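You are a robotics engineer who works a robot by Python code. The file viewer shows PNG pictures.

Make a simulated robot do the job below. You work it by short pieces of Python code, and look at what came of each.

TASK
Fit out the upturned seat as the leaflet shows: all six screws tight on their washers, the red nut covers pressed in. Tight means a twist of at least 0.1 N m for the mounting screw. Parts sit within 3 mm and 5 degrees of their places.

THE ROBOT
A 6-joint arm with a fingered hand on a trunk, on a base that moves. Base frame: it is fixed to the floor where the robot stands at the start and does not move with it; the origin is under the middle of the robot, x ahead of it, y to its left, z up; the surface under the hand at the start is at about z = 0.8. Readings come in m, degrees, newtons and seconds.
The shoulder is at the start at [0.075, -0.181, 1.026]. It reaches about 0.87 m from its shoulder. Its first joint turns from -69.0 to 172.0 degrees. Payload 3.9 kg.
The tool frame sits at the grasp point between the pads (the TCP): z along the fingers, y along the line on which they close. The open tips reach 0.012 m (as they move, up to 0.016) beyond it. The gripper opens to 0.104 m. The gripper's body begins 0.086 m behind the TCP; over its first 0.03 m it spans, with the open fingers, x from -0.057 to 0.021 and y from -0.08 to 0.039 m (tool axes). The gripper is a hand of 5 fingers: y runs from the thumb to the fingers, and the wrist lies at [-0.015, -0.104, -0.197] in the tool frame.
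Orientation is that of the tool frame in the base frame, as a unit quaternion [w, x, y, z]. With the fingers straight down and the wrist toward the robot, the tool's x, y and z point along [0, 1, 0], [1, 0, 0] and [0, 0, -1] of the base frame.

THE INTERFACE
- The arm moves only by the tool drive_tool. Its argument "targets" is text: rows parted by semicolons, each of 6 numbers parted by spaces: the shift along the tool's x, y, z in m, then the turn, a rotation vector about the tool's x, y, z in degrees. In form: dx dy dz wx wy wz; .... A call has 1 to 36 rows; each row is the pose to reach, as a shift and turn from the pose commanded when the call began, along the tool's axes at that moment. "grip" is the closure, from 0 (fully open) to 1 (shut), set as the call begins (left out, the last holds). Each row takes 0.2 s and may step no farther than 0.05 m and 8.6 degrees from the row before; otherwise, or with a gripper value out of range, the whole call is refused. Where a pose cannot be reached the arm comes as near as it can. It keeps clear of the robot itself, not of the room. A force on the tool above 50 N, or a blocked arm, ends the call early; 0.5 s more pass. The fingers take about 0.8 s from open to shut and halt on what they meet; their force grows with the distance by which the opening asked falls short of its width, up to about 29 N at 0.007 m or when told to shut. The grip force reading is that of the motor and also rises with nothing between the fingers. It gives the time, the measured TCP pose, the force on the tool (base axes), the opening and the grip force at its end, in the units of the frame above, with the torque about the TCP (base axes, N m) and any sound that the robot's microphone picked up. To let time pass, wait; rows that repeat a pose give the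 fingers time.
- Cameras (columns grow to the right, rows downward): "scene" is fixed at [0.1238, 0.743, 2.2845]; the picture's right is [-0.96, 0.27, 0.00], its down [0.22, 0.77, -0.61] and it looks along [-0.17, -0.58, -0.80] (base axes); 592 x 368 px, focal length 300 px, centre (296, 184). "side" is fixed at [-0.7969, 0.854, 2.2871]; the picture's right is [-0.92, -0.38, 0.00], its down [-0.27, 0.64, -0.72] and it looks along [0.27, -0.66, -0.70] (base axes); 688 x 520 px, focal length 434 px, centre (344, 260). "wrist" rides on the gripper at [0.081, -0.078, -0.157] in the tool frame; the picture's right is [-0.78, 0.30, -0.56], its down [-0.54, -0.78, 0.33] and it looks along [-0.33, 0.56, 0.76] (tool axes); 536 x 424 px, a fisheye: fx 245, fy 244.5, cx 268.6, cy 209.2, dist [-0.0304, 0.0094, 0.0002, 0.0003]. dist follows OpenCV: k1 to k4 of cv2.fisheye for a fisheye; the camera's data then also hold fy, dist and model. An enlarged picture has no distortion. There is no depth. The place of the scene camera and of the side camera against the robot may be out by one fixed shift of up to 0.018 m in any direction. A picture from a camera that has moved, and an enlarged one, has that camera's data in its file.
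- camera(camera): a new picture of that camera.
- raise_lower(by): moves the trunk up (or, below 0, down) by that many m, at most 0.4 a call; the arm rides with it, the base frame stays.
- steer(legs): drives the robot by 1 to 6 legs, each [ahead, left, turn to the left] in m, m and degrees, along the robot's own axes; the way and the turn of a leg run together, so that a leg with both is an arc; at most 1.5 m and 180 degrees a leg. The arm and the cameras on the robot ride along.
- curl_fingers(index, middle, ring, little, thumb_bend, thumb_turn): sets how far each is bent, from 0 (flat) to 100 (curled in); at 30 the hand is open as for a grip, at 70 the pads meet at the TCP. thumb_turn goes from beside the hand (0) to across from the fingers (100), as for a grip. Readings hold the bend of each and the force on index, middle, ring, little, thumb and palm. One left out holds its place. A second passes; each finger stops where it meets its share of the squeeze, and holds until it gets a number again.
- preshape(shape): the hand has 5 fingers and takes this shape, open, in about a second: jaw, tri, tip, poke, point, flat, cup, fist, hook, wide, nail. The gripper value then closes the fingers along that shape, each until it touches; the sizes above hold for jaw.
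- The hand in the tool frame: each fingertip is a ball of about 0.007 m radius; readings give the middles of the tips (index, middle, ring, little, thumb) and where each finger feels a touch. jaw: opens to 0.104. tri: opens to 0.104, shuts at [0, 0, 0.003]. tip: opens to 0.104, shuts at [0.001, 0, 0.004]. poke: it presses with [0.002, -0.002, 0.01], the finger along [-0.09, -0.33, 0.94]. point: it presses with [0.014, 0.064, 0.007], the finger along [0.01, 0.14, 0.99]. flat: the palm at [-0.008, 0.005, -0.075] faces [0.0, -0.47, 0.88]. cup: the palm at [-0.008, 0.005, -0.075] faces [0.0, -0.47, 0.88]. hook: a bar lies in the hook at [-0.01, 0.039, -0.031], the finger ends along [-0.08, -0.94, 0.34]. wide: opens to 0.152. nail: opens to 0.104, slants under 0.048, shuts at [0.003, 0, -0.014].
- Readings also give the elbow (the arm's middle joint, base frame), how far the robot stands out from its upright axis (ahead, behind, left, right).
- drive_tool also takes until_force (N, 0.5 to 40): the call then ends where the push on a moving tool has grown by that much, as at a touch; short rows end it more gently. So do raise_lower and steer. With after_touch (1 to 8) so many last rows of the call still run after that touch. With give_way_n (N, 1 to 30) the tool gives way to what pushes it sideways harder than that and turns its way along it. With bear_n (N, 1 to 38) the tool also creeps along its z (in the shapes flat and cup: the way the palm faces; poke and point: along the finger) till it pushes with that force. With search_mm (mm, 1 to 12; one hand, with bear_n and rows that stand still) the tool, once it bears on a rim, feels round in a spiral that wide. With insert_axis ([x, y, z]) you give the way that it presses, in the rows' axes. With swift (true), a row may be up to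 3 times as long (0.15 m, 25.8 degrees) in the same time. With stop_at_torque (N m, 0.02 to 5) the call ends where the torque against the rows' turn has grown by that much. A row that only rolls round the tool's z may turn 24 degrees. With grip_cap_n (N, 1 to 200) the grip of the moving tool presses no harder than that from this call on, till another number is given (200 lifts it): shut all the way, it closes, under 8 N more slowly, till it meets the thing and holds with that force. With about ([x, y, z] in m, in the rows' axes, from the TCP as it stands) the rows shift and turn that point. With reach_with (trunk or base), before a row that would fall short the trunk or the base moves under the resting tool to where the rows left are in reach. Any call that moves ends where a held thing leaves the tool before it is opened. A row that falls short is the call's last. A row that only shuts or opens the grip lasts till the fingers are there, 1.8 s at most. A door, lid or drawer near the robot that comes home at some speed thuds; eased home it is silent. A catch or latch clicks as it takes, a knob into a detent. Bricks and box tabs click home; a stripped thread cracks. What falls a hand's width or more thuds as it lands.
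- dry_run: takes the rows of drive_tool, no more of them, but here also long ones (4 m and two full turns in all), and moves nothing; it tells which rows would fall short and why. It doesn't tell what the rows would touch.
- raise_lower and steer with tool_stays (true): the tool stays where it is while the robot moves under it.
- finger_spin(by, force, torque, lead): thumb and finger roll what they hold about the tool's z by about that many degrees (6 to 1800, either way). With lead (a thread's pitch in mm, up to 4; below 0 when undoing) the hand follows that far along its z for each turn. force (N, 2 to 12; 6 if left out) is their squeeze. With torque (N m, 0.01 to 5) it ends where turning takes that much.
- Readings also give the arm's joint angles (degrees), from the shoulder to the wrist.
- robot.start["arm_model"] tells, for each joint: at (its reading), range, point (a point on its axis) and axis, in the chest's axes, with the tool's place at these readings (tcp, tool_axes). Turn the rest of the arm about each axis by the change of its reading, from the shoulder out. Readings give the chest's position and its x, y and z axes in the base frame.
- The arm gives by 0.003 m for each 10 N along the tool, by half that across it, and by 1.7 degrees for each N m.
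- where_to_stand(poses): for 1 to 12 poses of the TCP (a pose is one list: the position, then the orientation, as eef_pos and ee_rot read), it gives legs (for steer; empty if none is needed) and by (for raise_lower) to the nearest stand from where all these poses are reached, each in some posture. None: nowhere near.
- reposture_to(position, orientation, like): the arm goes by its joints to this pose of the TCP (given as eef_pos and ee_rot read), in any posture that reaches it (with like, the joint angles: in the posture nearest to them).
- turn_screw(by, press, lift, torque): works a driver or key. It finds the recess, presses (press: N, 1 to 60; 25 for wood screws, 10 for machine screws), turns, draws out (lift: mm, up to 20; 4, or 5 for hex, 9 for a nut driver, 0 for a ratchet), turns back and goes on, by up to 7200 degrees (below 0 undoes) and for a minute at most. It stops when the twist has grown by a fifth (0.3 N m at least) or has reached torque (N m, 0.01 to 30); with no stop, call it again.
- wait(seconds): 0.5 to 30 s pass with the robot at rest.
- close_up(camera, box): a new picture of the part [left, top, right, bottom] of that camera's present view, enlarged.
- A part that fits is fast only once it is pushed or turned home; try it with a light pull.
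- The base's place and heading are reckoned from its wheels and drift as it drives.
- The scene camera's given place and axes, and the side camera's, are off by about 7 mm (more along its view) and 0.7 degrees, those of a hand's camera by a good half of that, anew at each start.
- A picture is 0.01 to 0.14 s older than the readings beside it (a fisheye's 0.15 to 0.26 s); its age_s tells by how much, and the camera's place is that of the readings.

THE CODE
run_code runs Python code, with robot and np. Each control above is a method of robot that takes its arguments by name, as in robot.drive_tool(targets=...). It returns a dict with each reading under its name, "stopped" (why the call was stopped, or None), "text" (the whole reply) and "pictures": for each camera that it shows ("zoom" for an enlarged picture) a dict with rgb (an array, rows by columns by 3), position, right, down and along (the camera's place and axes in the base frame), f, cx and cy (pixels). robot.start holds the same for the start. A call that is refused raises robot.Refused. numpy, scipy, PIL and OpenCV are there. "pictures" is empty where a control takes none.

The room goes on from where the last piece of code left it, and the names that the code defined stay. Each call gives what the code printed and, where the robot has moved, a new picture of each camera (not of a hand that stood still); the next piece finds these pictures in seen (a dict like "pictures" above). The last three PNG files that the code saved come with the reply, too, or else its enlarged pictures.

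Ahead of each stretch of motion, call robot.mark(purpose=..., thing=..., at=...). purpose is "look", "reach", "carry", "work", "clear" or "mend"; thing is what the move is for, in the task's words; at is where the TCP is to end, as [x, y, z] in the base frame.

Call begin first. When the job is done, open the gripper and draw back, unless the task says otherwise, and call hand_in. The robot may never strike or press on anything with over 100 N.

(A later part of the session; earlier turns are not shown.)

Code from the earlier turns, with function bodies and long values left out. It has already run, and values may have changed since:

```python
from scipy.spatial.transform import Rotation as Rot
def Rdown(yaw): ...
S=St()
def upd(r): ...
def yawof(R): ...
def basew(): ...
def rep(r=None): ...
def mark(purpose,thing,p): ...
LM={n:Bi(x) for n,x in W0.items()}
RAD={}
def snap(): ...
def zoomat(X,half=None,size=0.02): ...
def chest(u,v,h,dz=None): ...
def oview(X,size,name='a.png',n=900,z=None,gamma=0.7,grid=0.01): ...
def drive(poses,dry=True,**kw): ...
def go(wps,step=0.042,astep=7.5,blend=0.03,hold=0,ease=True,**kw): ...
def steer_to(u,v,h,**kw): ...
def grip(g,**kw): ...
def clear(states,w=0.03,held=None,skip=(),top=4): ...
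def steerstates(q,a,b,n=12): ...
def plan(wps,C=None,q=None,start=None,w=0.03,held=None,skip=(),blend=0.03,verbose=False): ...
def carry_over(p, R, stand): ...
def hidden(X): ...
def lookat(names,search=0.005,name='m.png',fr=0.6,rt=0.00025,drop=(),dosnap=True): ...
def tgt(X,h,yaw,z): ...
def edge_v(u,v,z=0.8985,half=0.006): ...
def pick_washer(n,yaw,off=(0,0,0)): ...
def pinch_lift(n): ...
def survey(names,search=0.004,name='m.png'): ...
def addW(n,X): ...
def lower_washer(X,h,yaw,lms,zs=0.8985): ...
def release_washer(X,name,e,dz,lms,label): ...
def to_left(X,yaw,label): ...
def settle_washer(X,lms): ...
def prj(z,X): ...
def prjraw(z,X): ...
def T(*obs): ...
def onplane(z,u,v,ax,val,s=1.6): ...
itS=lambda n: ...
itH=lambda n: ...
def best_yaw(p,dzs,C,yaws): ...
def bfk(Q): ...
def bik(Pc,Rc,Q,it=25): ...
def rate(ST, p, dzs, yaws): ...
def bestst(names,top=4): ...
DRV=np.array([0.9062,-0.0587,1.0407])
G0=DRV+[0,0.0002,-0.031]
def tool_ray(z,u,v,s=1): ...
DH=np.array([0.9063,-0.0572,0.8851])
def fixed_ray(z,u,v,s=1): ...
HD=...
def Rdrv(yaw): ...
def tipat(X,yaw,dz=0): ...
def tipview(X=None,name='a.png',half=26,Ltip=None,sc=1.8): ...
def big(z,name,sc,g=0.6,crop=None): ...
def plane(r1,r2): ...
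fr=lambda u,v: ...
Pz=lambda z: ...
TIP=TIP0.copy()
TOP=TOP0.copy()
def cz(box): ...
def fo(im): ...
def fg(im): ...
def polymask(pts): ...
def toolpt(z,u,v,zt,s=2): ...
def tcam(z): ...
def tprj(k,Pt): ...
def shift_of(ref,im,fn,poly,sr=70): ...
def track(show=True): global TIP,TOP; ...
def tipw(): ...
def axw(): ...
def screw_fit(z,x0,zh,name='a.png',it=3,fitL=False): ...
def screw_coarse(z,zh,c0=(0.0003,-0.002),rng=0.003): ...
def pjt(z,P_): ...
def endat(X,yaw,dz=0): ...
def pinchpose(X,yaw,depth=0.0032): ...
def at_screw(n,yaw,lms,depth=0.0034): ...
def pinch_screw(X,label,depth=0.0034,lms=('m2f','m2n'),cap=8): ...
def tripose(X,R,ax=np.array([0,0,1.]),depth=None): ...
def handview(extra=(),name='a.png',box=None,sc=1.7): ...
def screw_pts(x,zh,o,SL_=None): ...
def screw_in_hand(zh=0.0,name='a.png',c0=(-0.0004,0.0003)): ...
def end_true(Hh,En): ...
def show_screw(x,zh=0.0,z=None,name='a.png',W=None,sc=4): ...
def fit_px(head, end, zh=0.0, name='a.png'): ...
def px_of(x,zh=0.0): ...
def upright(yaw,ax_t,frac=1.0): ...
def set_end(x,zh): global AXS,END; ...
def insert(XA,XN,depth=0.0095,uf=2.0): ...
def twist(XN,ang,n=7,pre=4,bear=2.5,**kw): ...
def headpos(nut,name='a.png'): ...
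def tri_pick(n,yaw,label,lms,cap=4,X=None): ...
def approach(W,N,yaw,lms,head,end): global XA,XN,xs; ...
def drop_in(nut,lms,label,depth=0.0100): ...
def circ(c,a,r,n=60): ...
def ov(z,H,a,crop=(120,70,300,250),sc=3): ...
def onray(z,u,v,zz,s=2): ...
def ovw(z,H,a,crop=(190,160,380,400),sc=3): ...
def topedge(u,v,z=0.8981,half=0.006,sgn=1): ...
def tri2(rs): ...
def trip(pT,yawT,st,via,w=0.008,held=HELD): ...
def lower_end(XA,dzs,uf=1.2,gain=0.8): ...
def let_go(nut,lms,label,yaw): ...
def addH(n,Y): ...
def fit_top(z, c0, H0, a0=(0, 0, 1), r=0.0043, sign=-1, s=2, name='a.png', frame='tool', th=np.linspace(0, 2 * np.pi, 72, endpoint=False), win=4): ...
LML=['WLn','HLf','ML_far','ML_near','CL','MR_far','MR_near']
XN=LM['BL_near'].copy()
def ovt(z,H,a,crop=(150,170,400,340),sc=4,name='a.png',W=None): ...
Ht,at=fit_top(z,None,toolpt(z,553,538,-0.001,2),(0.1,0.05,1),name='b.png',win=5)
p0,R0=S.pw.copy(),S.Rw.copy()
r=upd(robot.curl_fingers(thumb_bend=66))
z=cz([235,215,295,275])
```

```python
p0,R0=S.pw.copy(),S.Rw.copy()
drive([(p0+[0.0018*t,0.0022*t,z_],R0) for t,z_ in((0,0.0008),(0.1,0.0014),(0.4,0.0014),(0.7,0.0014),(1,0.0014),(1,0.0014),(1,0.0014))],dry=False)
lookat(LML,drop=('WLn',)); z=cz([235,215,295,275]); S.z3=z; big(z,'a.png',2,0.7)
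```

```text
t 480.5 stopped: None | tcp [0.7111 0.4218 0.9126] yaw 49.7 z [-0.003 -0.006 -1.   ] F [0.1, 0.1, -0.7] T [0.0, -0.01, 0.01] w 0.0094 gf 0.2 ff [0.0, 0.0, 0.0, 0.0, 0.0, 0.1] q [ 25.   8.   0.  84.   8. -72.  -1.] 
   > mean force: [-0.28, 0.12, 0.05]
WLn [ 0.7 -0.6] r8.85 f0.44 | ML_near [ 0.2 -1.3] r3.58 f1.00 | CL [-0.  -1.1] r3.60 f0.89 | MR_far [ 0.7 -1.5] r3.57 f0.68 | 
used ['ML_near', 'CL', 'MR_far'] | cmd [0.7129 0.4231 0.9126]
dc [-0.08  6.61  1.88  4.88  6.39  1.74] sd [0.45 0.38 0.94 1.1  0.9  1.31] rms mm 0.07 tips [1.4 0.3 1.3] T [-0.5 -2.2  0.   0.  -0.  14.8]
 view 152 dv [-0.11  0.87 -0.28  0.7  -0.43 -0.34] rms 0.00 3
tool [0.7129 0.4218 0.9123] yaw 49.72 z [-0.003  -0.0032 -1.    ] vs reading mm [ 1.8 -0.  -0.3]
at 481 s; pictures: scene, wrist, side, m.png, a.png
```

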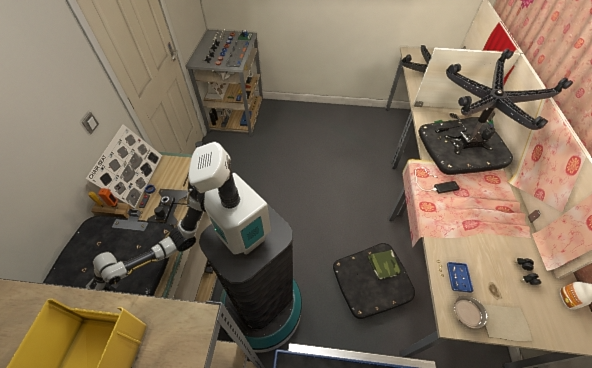

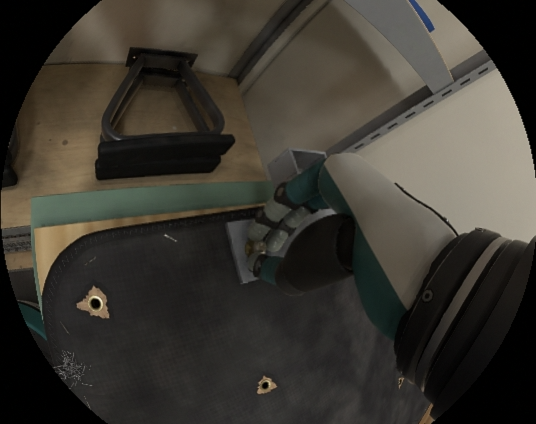

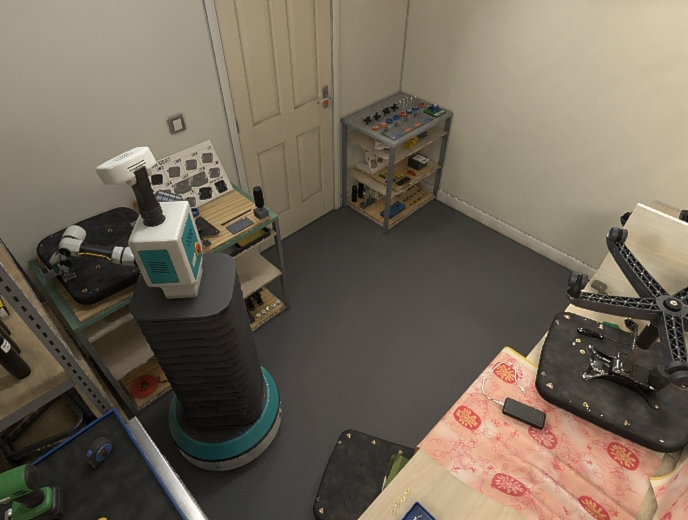

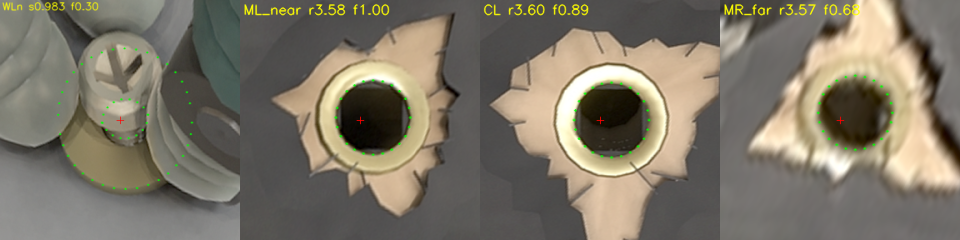

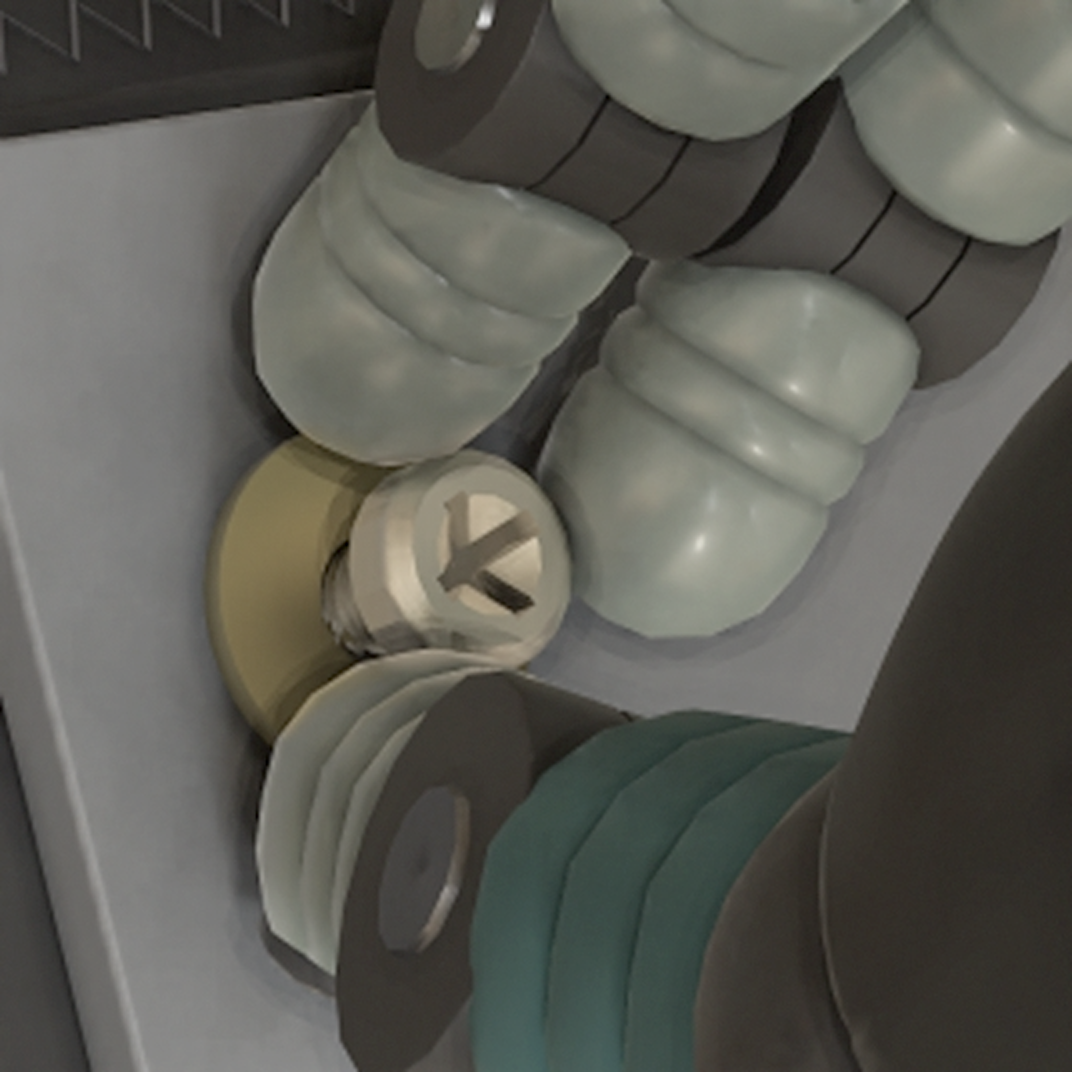

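```python
for zz in(0.908,0.909,0.910,0.912): print((onray(z,492,556,zz,2)-XN)*1000)
print(G0,DRV,DH,HD,TIP,TOP)
```

```text
[ 0.5523 -0.0803 14.3659]
[-0.1539 -0.163  15.3659]
[-0.86   -0.2456 16.3659]
[-2.2724 -0.4108 18.3659]
[ 0.9062 -0.0585  1.0097] [ 0.9062 -0.0587  1.0407] [ 0.9063 -0.0572  0.8851] [((0, 0, -0.01), 0.028), ((0, 0, 0.03), 0.028), ((0, 0, 0.06), 0.028), ((0, 0, 0.09), 0.032), ((0.002, 0, 0.12), 0.004), ((0.002, 0, 0.14), 0.004), ((0.002, 0, 0.16), 0.004), ((0.002, 0, 0.175), 0.004), ((0.002, 0, 0.188), 0.004)] [ 0.0045 -0.0013  0.1875] [-0.0009 -0.0023 -0.0309]
at 481 s; pictures: none, as the robot has not moved
```

```python
RAD.pop('WLn',None); addH('HLn',[XN[0]-0.0001,XN[1]-0.0002,0.9089])
stD=(0.12,0.17,29); pT=G0+[-0.03,0,0.085]
p,R=carry_over(pT,0,stD); print(p,yawof(R))
wps=[(S.pw+[0,0,0.03],S.Rw),(np.array([0.76,0.37,1.02]),Rdown(40)),(p,R)]
print(plan(wps,w=0.035)); print(clear(steerstates(S.planq,basew(),stD),0.035))
print(plan([(G0+[0,0,0.06],Rdown(0)),(G0,Rdown(0))],C=chest(*stD),q=S.planq,start=(pT,Rdown(0)),w=0.035,skip=('driver',)))
```

```text
[0.9108 0.2208 1.0947] 20.290477530969724
n 11 margin 29 err 0.0000 elbow_z 1.05 maxdq 5 det -35..-26 q [ 42.  40.   0.  72.  23. -82.  15.]
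    tubeL 0.019(tip@0), seat 0.024(tip@0), wall 0.059(hand3@10), shelf1 0.097(hand7@0)
driver 0.045(tip@10), wall 0.056(hand3@2), leaf 0.060(tip@11), ydrv 0.090(tip@10)
n 4 margin 36 err 0.0002 elbow_z 1.16 maxdq 10 det -27..-24 q [ 46.  34.   0.  53.  18. -66.   9.]
    ydrv 0.023(tip@3), leaf 0.025(tip@2), wall 0.058(hand3@2), tubeR 0.090(tip@3)
at 481 s; pictures: none, as the robot has not moved
```

```python
mark('clear','screw for the left bracket, near hole',S.pw+[0,0,0.03])
go([(S.pw+[0,0,0.028],S.Rw)],step=0.012,grip=0.80,grip_cap_n=200)
mark('reach','power driver',G0)
go([(S.pw+[0.005,-0.005,0.03],S.Rw),(np.array([0.77,0.36,1.03]),Rdown(40)),(p,R)],grip=0.36)
steer_to(*stD)
lookat(['HRn','HRf','w5','w6','MR_far','MR_near','m2f','m2n'],search=0.008)
z=zoomat(DRV,half=45); big(z,'a.png',1.5,0.7); S.zd=z; print(prj(z,DRV)*1.5)
```

```text
t 481.7 stopped: None | tcp [0.7116 0.4229 0.9402] yaw 49.7 z [-0.003 -0.006 -1.   ] F [-0.7, 0.5, -0.3] T [0.04, 0.0, -0.03] w 0.02 gf 0.0 ff [0.0, 0.0, 0.0, 0.1, 0.0, 0.0] q [ 26.   8.   0.  87.   8. -76.  -1.] 
t 484.0 stopped: None | tcp [0.9087 0.2221 1.0954] yaw 20.6 z [ 0.001  0.002 -1.   ] F [-0.6, 0.6, 0.7] T [-0.01, 0.01, 0.03] w 0.0666 gf 0.1 ff [0.0, 0.0, 0.0, 0.0, 0.0, 0.1] q [ 41.  40.   0.  75.  23. -83.  15.] 
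t 485.9 stopped: None | tcp [ 0.8778 -0.055   1.0938] yaw 0.5 z [ 0.001  0.002 -1.   ] F [0.2, 0.2, -0.2] T [0.0, -0.02, -0.02] w 0.0666 gf 0.1 ff [0.0, 0.0, 0.1, 0.1, 0.0, 0.0] q [ 41.  40.   0.  75.  23. -83.  15.] 
base [ 0.1197  0.1669 29.4905]
HRn [-2.1  1.2] r4.41 f0.97 | HRf [-2.3  1.6] r4.33 f0.89 | w5 [-1.7  1.4] r8.97 f1.00 | w6 [-1.6  1.4] r9.06 f0.51 | MR_far [-2.5  1.4] r3.54 f0.96 | m2f [-1.3  1.3] r3.63 f0.99 | 
used ['HRn', 'HRf', 'w5', 'MR_far', 'm2f'] | cmd [ 0.8778 -0.055   1.0938]
dc [-0.08  6.61  1.86  4.89  6.39  1.76] sd [0.45 0.38 0.94 1.1  0.9  1.31] rms mm 0.07 tips [1.4 0.3 1.3] T [ 1.7 -1.9  0.   0.  -0.  12.4]
 view 153 dv [ 0.05  0.01  0.38  0.78  0.82 -0.13] rms 0.02 5
tool [ 0.8794 -0.0578  1.0933] yaw 0.39 z [ 0.0026  0.0027 -1.    ] vs reading mm [-0.5 -0.9 -0.5]
[415.9406 394.5074]
at 486 s; pictures: scene, wrist, side, m.png, a.png
```

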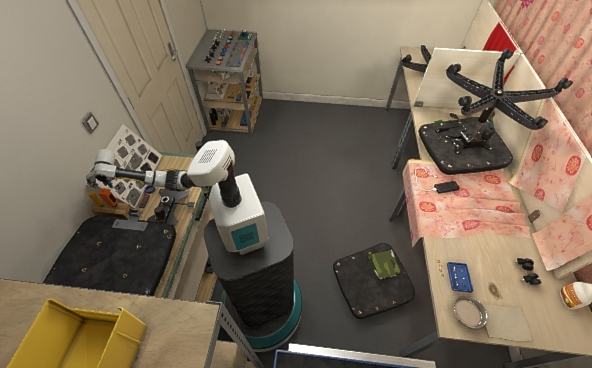

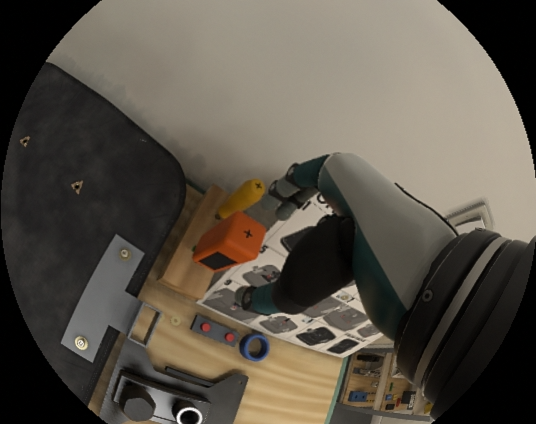

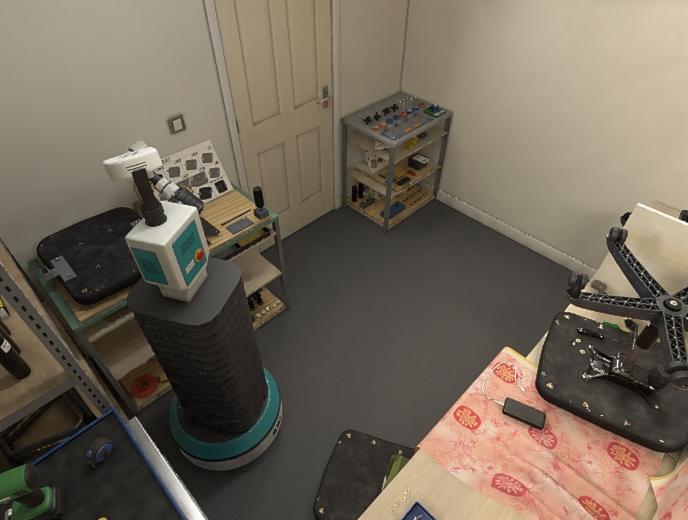

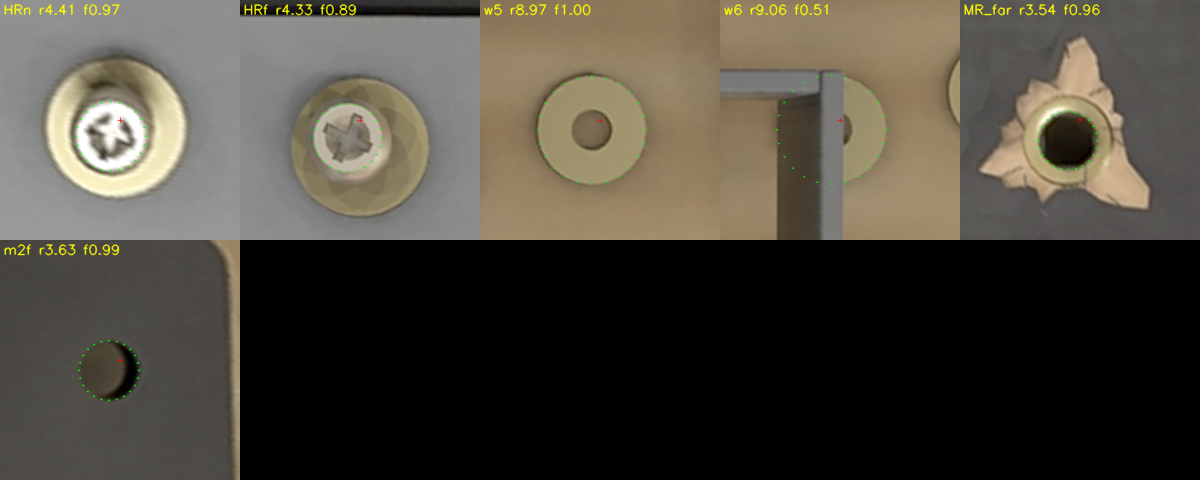

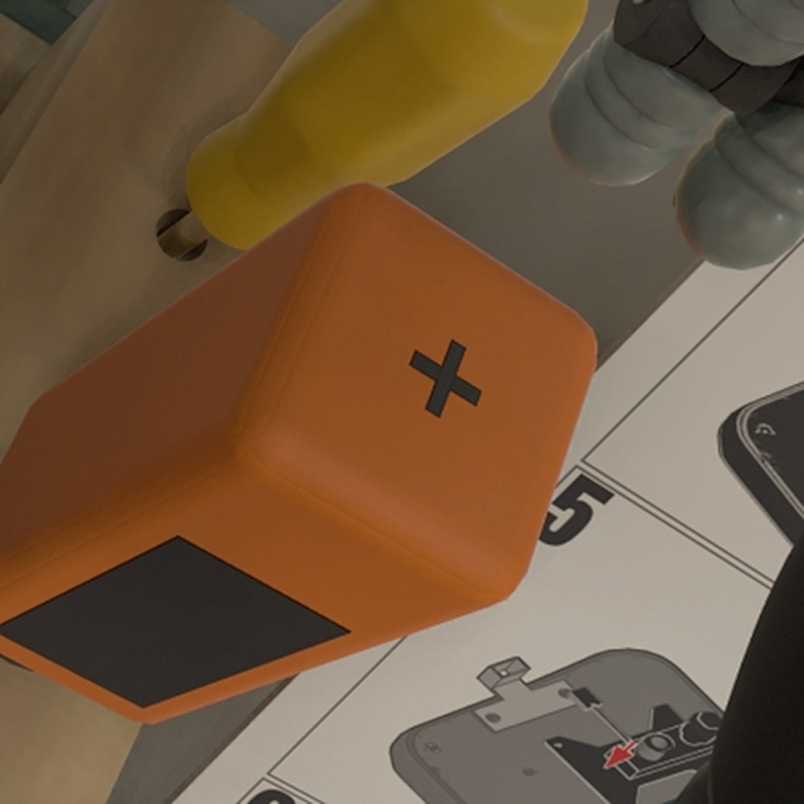

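```python
c=onray(z,445.5,378.5,1.0407,1.5); a=onray(z,459,343,1.0407,1.5); b=onray(z,432,414,1.0407,1.5); a2=onray(z,412,357,1.0407,1.5); b2=onray(z,479,399,1.0407,1.5)
print(c,np.degrees(np.arctan2((a-b)[1],(a-b)[0])),np.degrees(np.arctan2((a2-b2)[1],(a2-b2)[0])))
DRV2=c
v=oview(np.array([0.85,-0.04,0.818]),0.07,'a.png',1000,gamma=0.45,grid=0.01)
```

```text
[ 0.9101 -0.0613  1.0407] 1.5730978792032264 90.23139117585868
at 486 s; pictures: a.png
```

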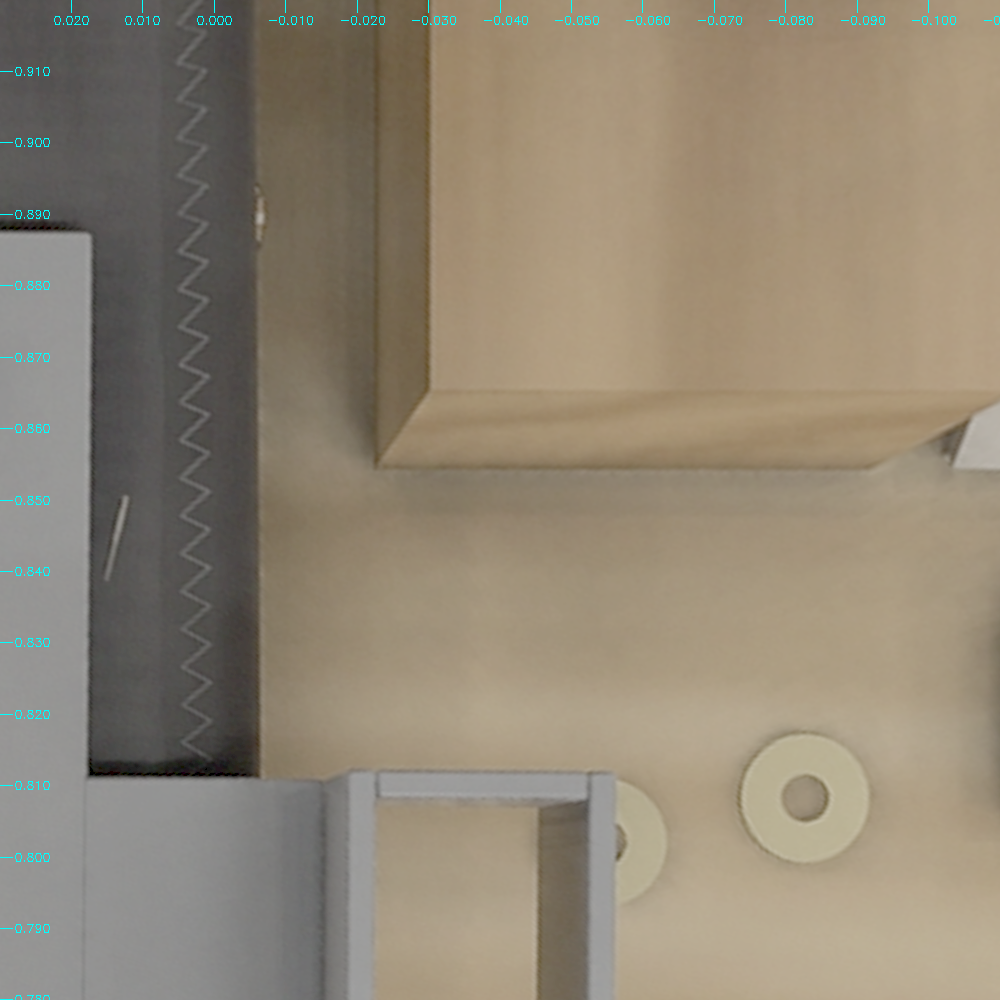

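```python
a0=(DRV-DH)/np.linalg.norm(DRV-DH); a1=(DRV2-DH)/np.linalg.norm(DRV2-DH); Rl=Rot.from_rotvec(np.cross(a0,a1)).as_matrix()
G1=DH+Rl@(G0-DH); RG=Rl@Rdown(0.8); print(G1,RG[:,2])
go([(G1+a1*0.062+[-0.004,0,0],RG),(G1+a1*0.04,RG),(G1,RG)],step=0.025,blend=0.012,hold=2)
lookat(['HRn','HRf','w5','MR_far','MR_near','m2f','m2n']); print((S.pw-G1)*1000)
```

```text
[ 0.9093 -0.0606  1.0096] [-0.0252  0.0169 -0.9995]
t 487.8 stopped: None | tcp [ 0.909  -0.0604  1.0095] yaw 0.9 z [-0.028  0.016 -0.999] F [0.5, -0.3, -0.2] T [0.0, 0.0, -0.01] w 0.0667 gf 0.1 ff [0.0, 0.1, 0.0, 0.0, 0.0, 0.1] q [ 46.  35.   0.  54.  20. -69.   8.] 
   > mean force: [0.01, -0.06, 0.14]
HRf [ 3.1 -0.3] r4.32 f0.90 | w5 [ 3.1 -0.2] r8.99 f1.00 | MR_far [ 3.2 -0.8] r3.55 f0.97 | m2f [2.8 0.1] r3.64 f0.76 | 
used ['HRf', 'w5', 'MR_far', 'm2f'] | cmd [ 0.9093 -0.0606  1.0096]
dc [-0.08  6.62  1.85  4.94  6.38  1.75] sd [0.45 0.38 0.93 1.1  0.89 1.31] rms mm 0.07 tips [1.4 0.3 1.3] T [ 0.1 -2.6  0.   0.  -0.  13.1]
 view 154 dv [-1.22 -0.2   0.6   1.71  1.14  1.15] rms 0.02 4
tool [ 0.9085 -0.0607  1.0098] yaw 0.95 z [-0.0265  0.0171 -0.9995] vs reading mm [ 1.1 -0.3  0.2]
[-0.7924 -0.1154  0.1287]
at 488 s; pictures: scene, wrist, side, m.png
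```

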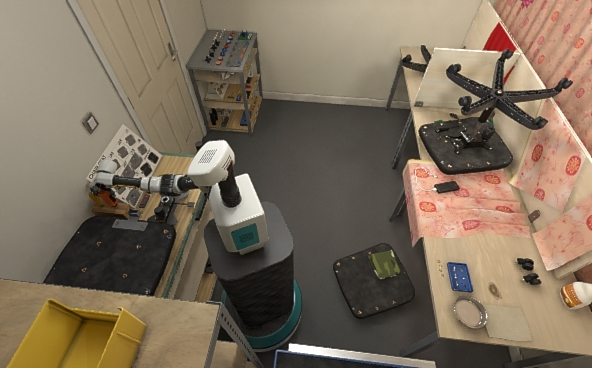

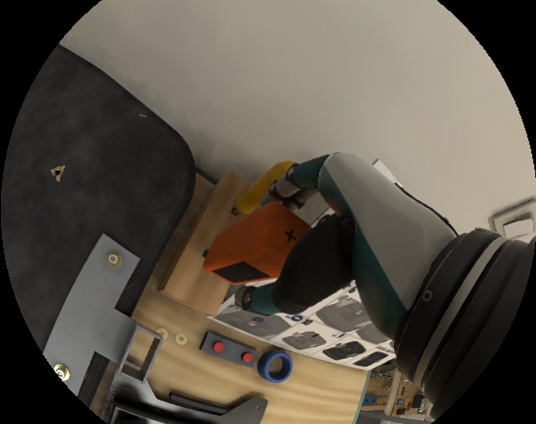

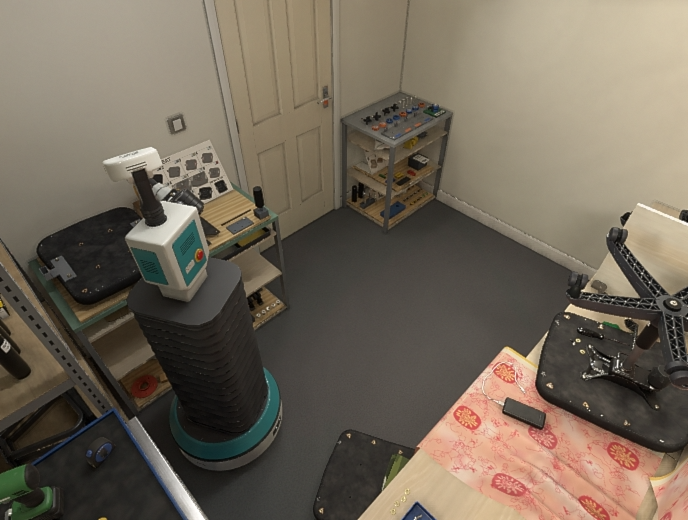

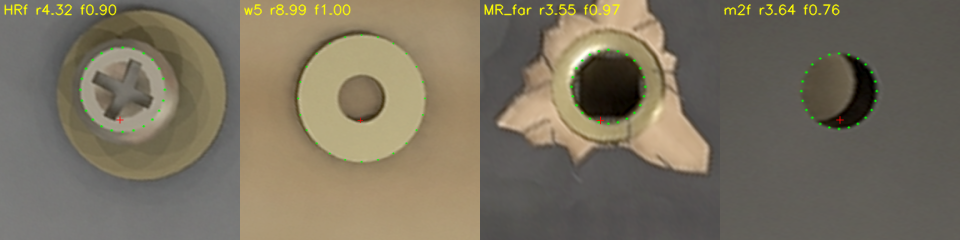

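```python
r=grip(1.0,grip_cap_n=200)
mark('carry','power driver',np.array([0.852,0.042,1.11]))
p0,R0=S.pw.copy(),S.Rw.copy()
drive([(p0+a1*z_,R0) for z_ in(0.004,0.014,0.032,0.055,0.075,0.09,0.096)],dry=False)
lookat(['HRn','HRf','w5','MR_far','MR_near','m2f','m2n']); track(); print(tipw(),axw())
print(rate(np.array([basew()]),np.array([0.852,0.042,1.096]),(0,0.03),[-15,0,15,30]))
tipview(None,half=30)
```

```text
t 489.7 stopped: None | tcp [ 0.9075 -0.0605  1.0096] yaw 0.9 z [-0.028  0.016 -0.999] F [-0.8, 0.5, 0.0] T [0.01, -0.01, 0.02] w 0.0308 gf 29.2 ff [14.0, 13.9, 0.0, 0.1, 27.8, 0.0] q [ 46.  35.   0.  54.  20. -69.   8.] 
   > mean force: [0.07, -0.06, 0.08]
   > touch: [[0.0082, 0.0182, 0.0049], [-0.0087, 0.019, 0.0042], -, -, [-0.0005, -0.0217, 0.0027]]
t 492.3 stopped: None | tcp [ 0.9097 -0.0619  1.1068] yaw 0.9 z [-0.028  0.016 -0.999] F [-0.8, 0.3, -3.2] T [0.02, 0.0, 0.03] w 0.0305 gf 29.4 ff [13.7, 13.8, 0.0, 0.0, 27.5, 0.0] q [ 53.  37.   0.  59.  20. -81.   8.] 
   > touch: [[0.0091, 0.0185, 0.0044], [-0.009, 0.019, 0.0037], -, -, [0.0004, -0.0228, 0.0033]]
HRn [-1.2 -0.8] r4.38 f0.99 | HRf [-1.2 -0.8] r4.34 f0.86 | w5 [-1.4 -0.9] r8.99 f1.00 | MR_far [-1.3 -1.1] r3.54 f0.97 | m2f [-1.3 -0.9] r3.64 f1.00 | 
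used ['HRn', 'HRf', 'w5', 'MR_far', 'm2f'] | cmd [ 0.9109 -0.0633  1.1057]
dc [-0.08  6.63  1.85  4.97  6.37  1.75] sd [0.45 0.38 0.93 1.1  0.89 1.31] rms mm 0.07 tips [1.4 0.3 1.3] T [ 0.4 -2.5  0.   0.  -0.  13.2]
 view 155 dv [ 0.43  0.29  0.28  1.03 -1.29  0.02] rms 0.04 5
tool [ 0.9108 -0.0635  1.1059] yaw 0.92 z [-0.0262  0.0164 -0.9995] vs reading mm [ 0.8 -1.8 -0.9]
driver shift mm [ 1.15 -0.94 -0.23] rot deg [-0.99 -0.84  0.05] TIP [ -0.     3.4  187.23] res px 0.56 fit [0.016, 0.011, 0.058, 0.021, 0.012]
[ 0.9092 -0.0604  0.9187] [ 0.008   0.0123 -0.9999]
[[19.814  21.9699 23.8418 24.6065]]
(255, 0, 0) [522.6 449.6]
(255, 0, 255) [522.6 449.6]
at 492 s; pictures: scene, wrist, side, m.png, a.png
```

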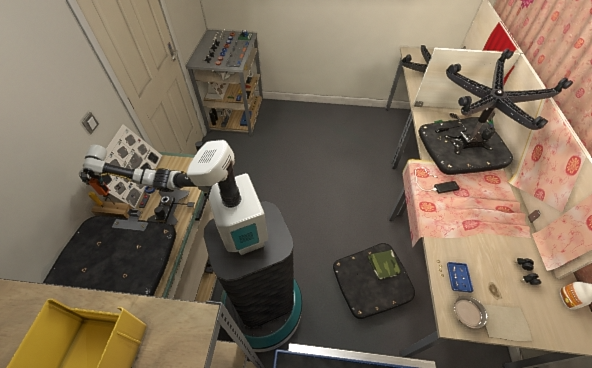

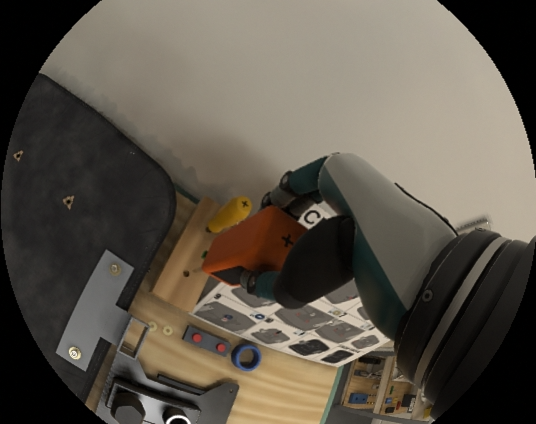

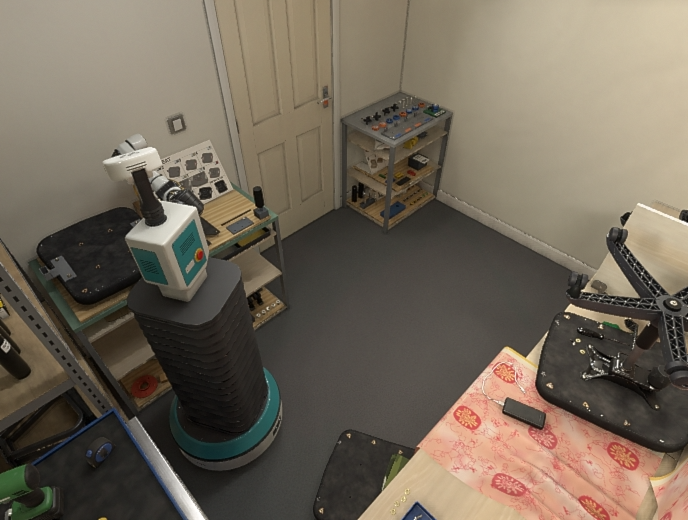

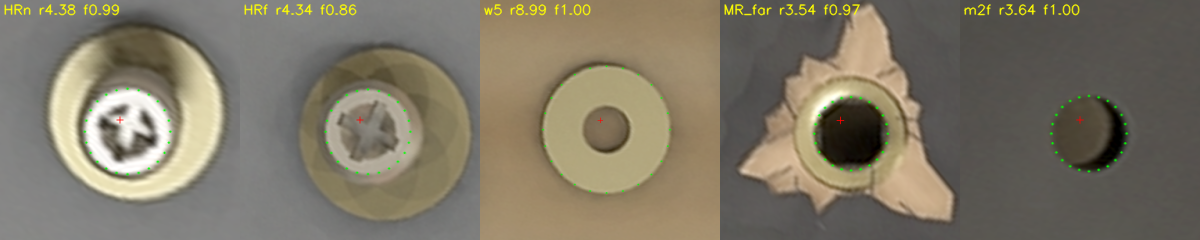

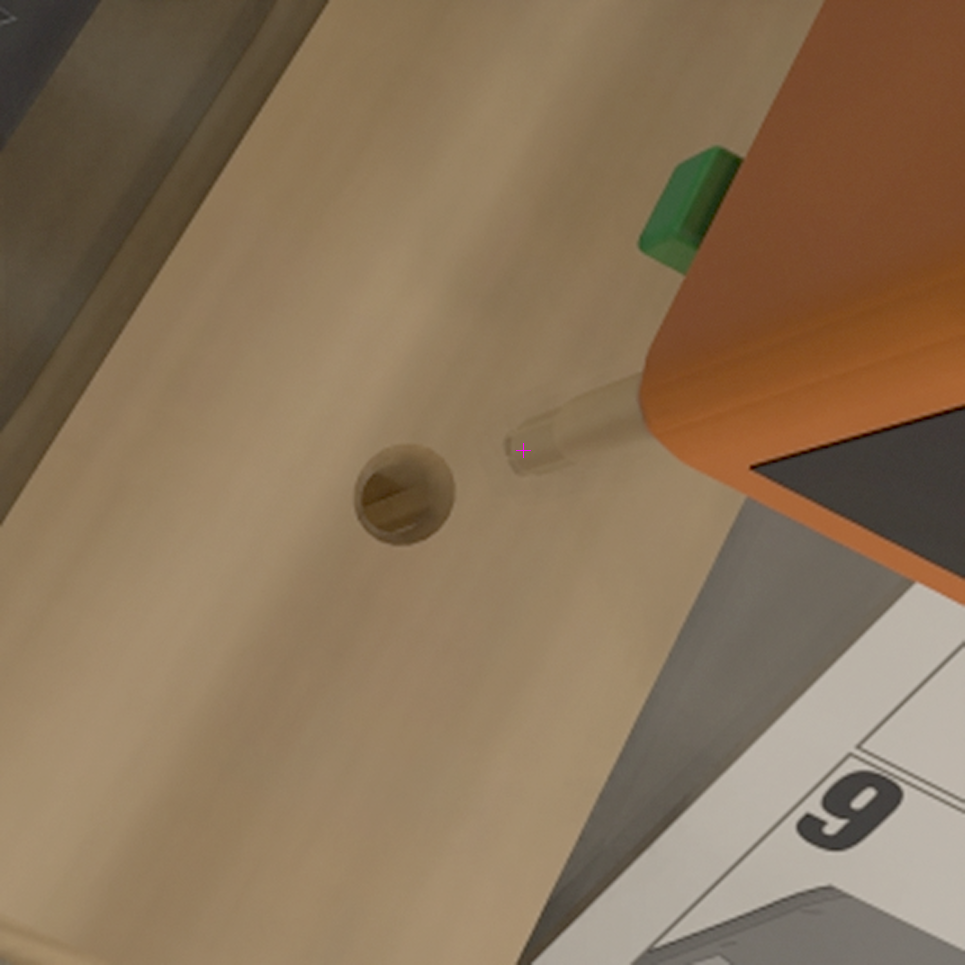

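```python
HX=LM['HRf'].copy(); print(HX)
p,R=tipat(HX,15,0.004); mark('reach','screw in the right bracket, far hole',p)
go([(S.pw+[-0.012,0.025,0.008],Rdrv(5)),(p+[0.004,-0.008,0.014],R),(p,R)],step=0.025,astep=5,blend=0.012,hold=2)
LMR=['HRn','MR_far','MR_near','ML_far','w5','m2f','CR']
lookat(LMR+['HRf'],drop=('HRf',)); track(); print('tip-head',(tipw()-HX)*1000,axw()); tipview(HX,half=16,sc=2)
```

```text
[0.8527 0.0422 0.9088]
t 494.2 stopped: None | tcp [0.8546 0.0448 1.1002] yaw 14.9 z [-0.035 -0.007 -0.999] F [0.4, -0.8, -3.4] T [-0.03, -0.03, 0.02] w 0.0305 gf 29.4 ff [13.6, 13.9, 0.0, 0.0, 27.6, 0.1] q [ 44.  30.   0.  80.  22. -90.   6.] 
   > mean force: [-0.12, 0.29, -3.25]
   > touch: [[0.0088, 0.0191, 0.0047], [-0.0082, 0.0189, 0.0041], -, -, [0.0005, -0.0233, 0.0034]]
HRn [-0.7 -1.1] r4.38 f1.00 | MR_far [-1.7  0.5] r3.56 f0.97 | MR_near [-1.3 -1.1] r3.71 f0.57 | ML_far [-2.9  0.2] r3.53 f0.96 | w5 [ 0.4 -0.5] r8.99 f0.53 | m2f [ 1.6 -1.2] r3.62 f0.57 | HRf [0.8 0.8] r4.32 f0.36 | 
used ['HRn', 'MR_far', 'ML_far'] | cmd [0.8558 0.0421 1.1   ]
dc [-0.08  6.64  1.85  5.02  6.38  1.77] sd [0.45 0.38 0.93 1.09 0.89 1.31] rms mm 0.06 tips [1.4 0.3 1.3] T [ 0.6 -1.3  0.   0.  -0.  11.5]
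 view 156 dv [ 0.31 -0.12 -0.14  1.92 -1.37 -6.29] rms 0.04 3
tool [0.8558 0.0428 1.0992] yaw 14.64 z [-0.0311 -0.0047 -0.9995] vs reading mm [ 1.  -1.7 -1.1]
driver shift mm [ 1.31 -0.96 -0.15] rot deg [-0.99 -0.41 -0.35] TIP [  1.59   3.38 187.31] res px 0.85 fit [0.009, 0.007, 0.02, 0.019, 0.008]
tip-head [0.1917 2.1903 3.0919] [ 0.0013  0.0069 -1.    ]
(255, 0, 0) [551.4 538.1]
(255, 0, 255) [551.4 538.1]
(0, 255, 0) [558.1 561.3]
at 494 s; pictures: scene, wrist, side, m.png, a.png
```

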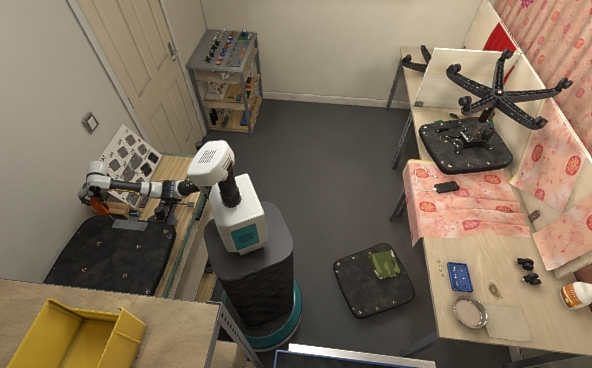

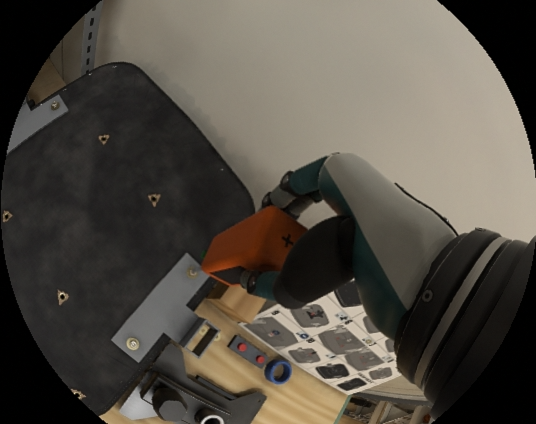

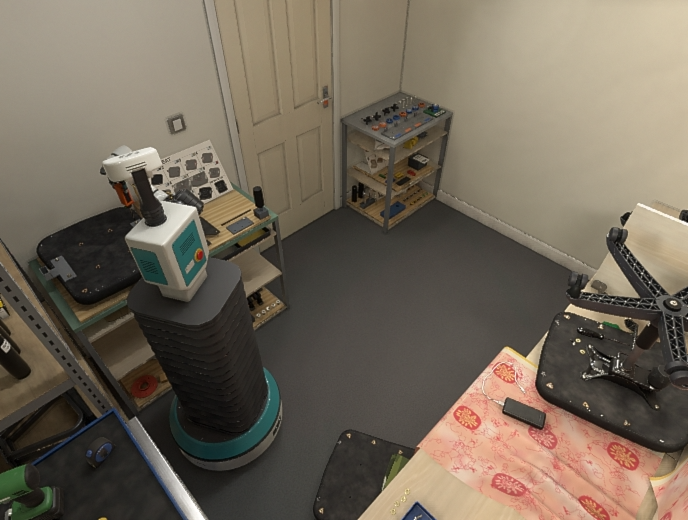

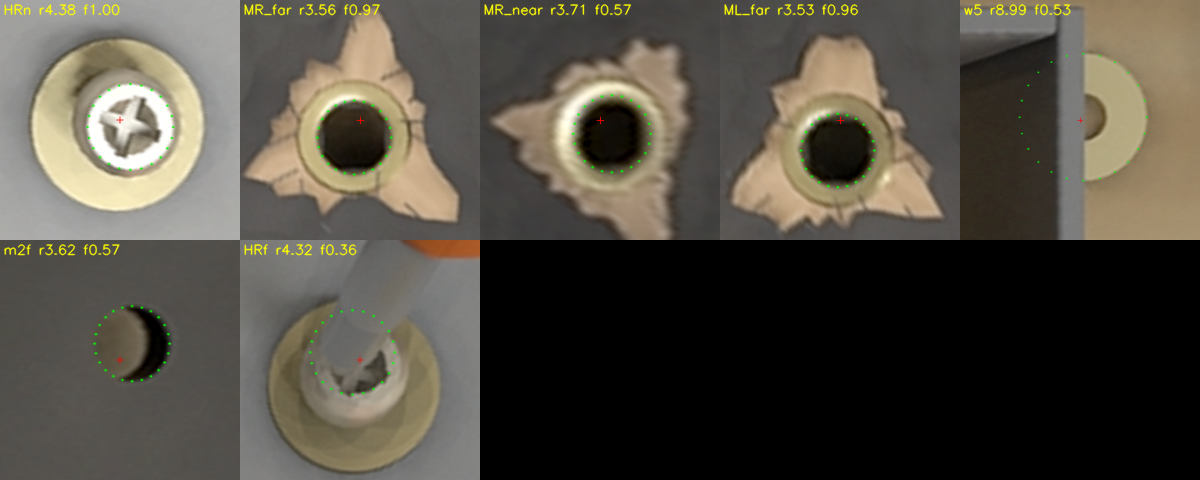

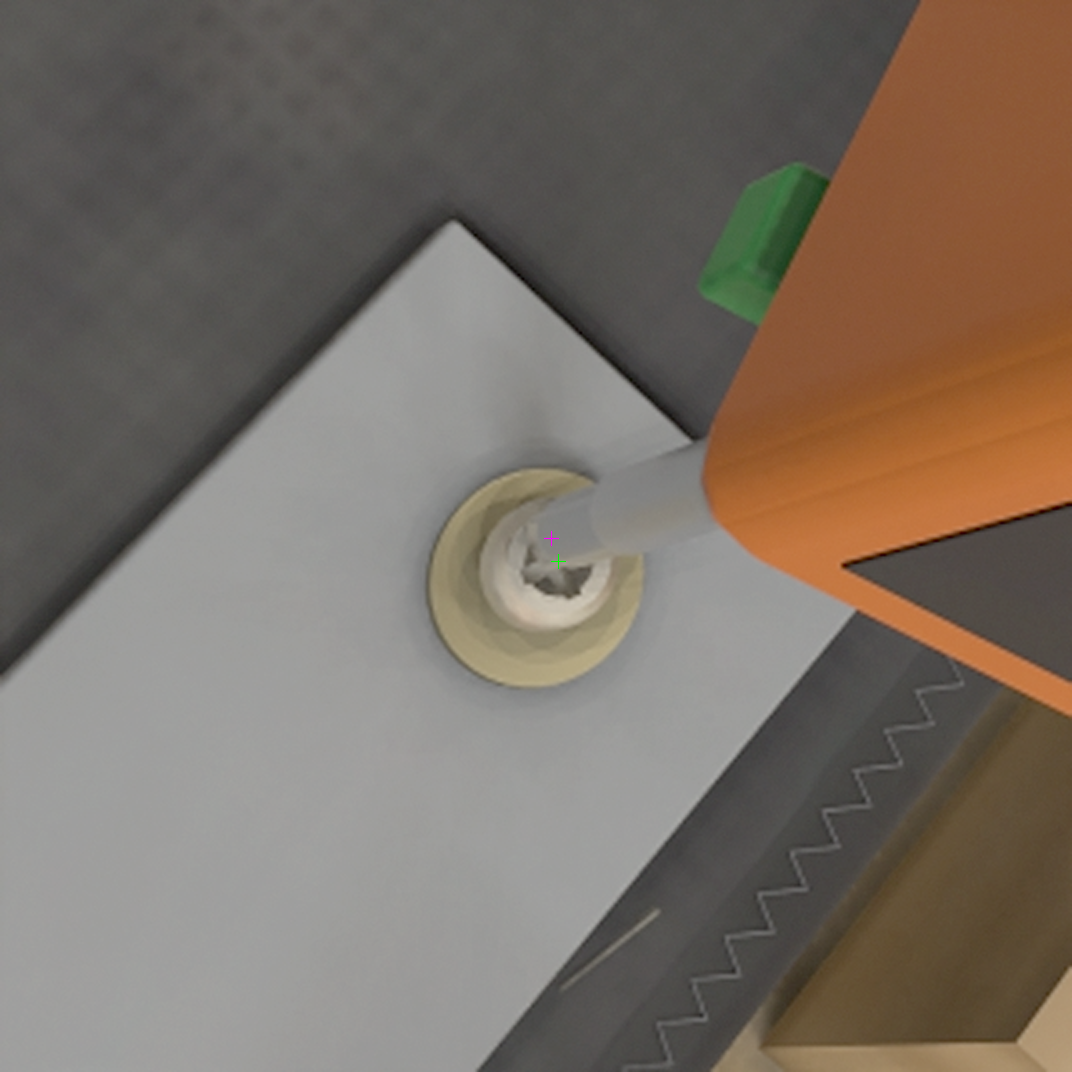

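```python
def aim(HX,dz,lms,view=True,n=3,gain=1.0):
    e=tipw()-HX; p=S.pw-np.r_[e[:2]*gain,e[2]-dz]; drive([(p,S.Rw)]*n,dry=False)
    lookat(lms); track(); print('tip-head',((tipw()-HX)*1000).round(2),axw().round(3))
    if view: tipview(HX,half=10,sc=2)
    return tipw()-HX
e=aim(HX,0.0012,LMR)
```

```text
t 494.8 stopped: None | tcp [0.8544 0.0416 1.0977] yaw 15.0 z [-0.03  -0.007 -1.   ] F [0.3, -0.7, -3.0] T [0.01, -0.02, 0.02] w 0.0305 gf 28.7 ff [13.7, 13.8, 0.0, 0.1, 27.5, 0.1] q [ 44.  31.   0.  80.  22. -90.   6.] 
   > mean force: [-0.42, -0.02, -3.42]
   > touch: [[0.0094, 0.0186, 0.0041], [-0.0084, 0.0192, 0.0036], -, -, [-0.0004, -0.0229, 0.0029]]
HRn [ 0.6 -0.2] r4.35 f1.00 | MR_far [ 0.6 -0.4] r3.56 f0.96 | MR_near [ 1.  -0.1] r3.64 f0.56 | ML_far [ 0.8 -0.5] r3.52 f0.96 | w5 [ 0.5 -0.3] r8.96 f0.56 | m2f [0.3 0.2] r3.63 f0.58 | 
used ['HRn', 'MR_far', 'ML_far'] | cmd [0.8556 0.0407 1.0973]
dc [-0.08  6.63  1.85  5.01  6.37  1.78] sd [0.45 0.38 0.93 1.09 0.89 1.3 ] rms mm 0.06 tips [1.4 0.3 1.3] T [ 0.5 -1.5  0.   0.  -0.  11.8]
 view 157 dv [-0.31  0.19  0.13  0.14  0.42  0.61] rms 0.03 3
tool [0.8554 0.0404 1.0971] yaw 15.14 z [-0.0329 -0.0047 -0.9994] vs reading mm [ 1.1 -1.2 -0.6]
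driver shift mm [ 1.29 -0.97 -0.13] rot deg [-1.01 -0.46 -0.32] TIP [  1.4    3.44 187.33] res px 0.91 fit [0.008, 0.008, 0.018, 0.018, 0.01]
tip-head [-0.53 -0.4   0.95] [-0.     0.006 -1.   ]
(255, 0, 0) [545.1 545. ]
(255, 0, 255) [545.1 545. ]
(0, 255, 0) [542.6 538. ]
at 495 s; pictures: scene, wrist, side, m.png, a.png
```

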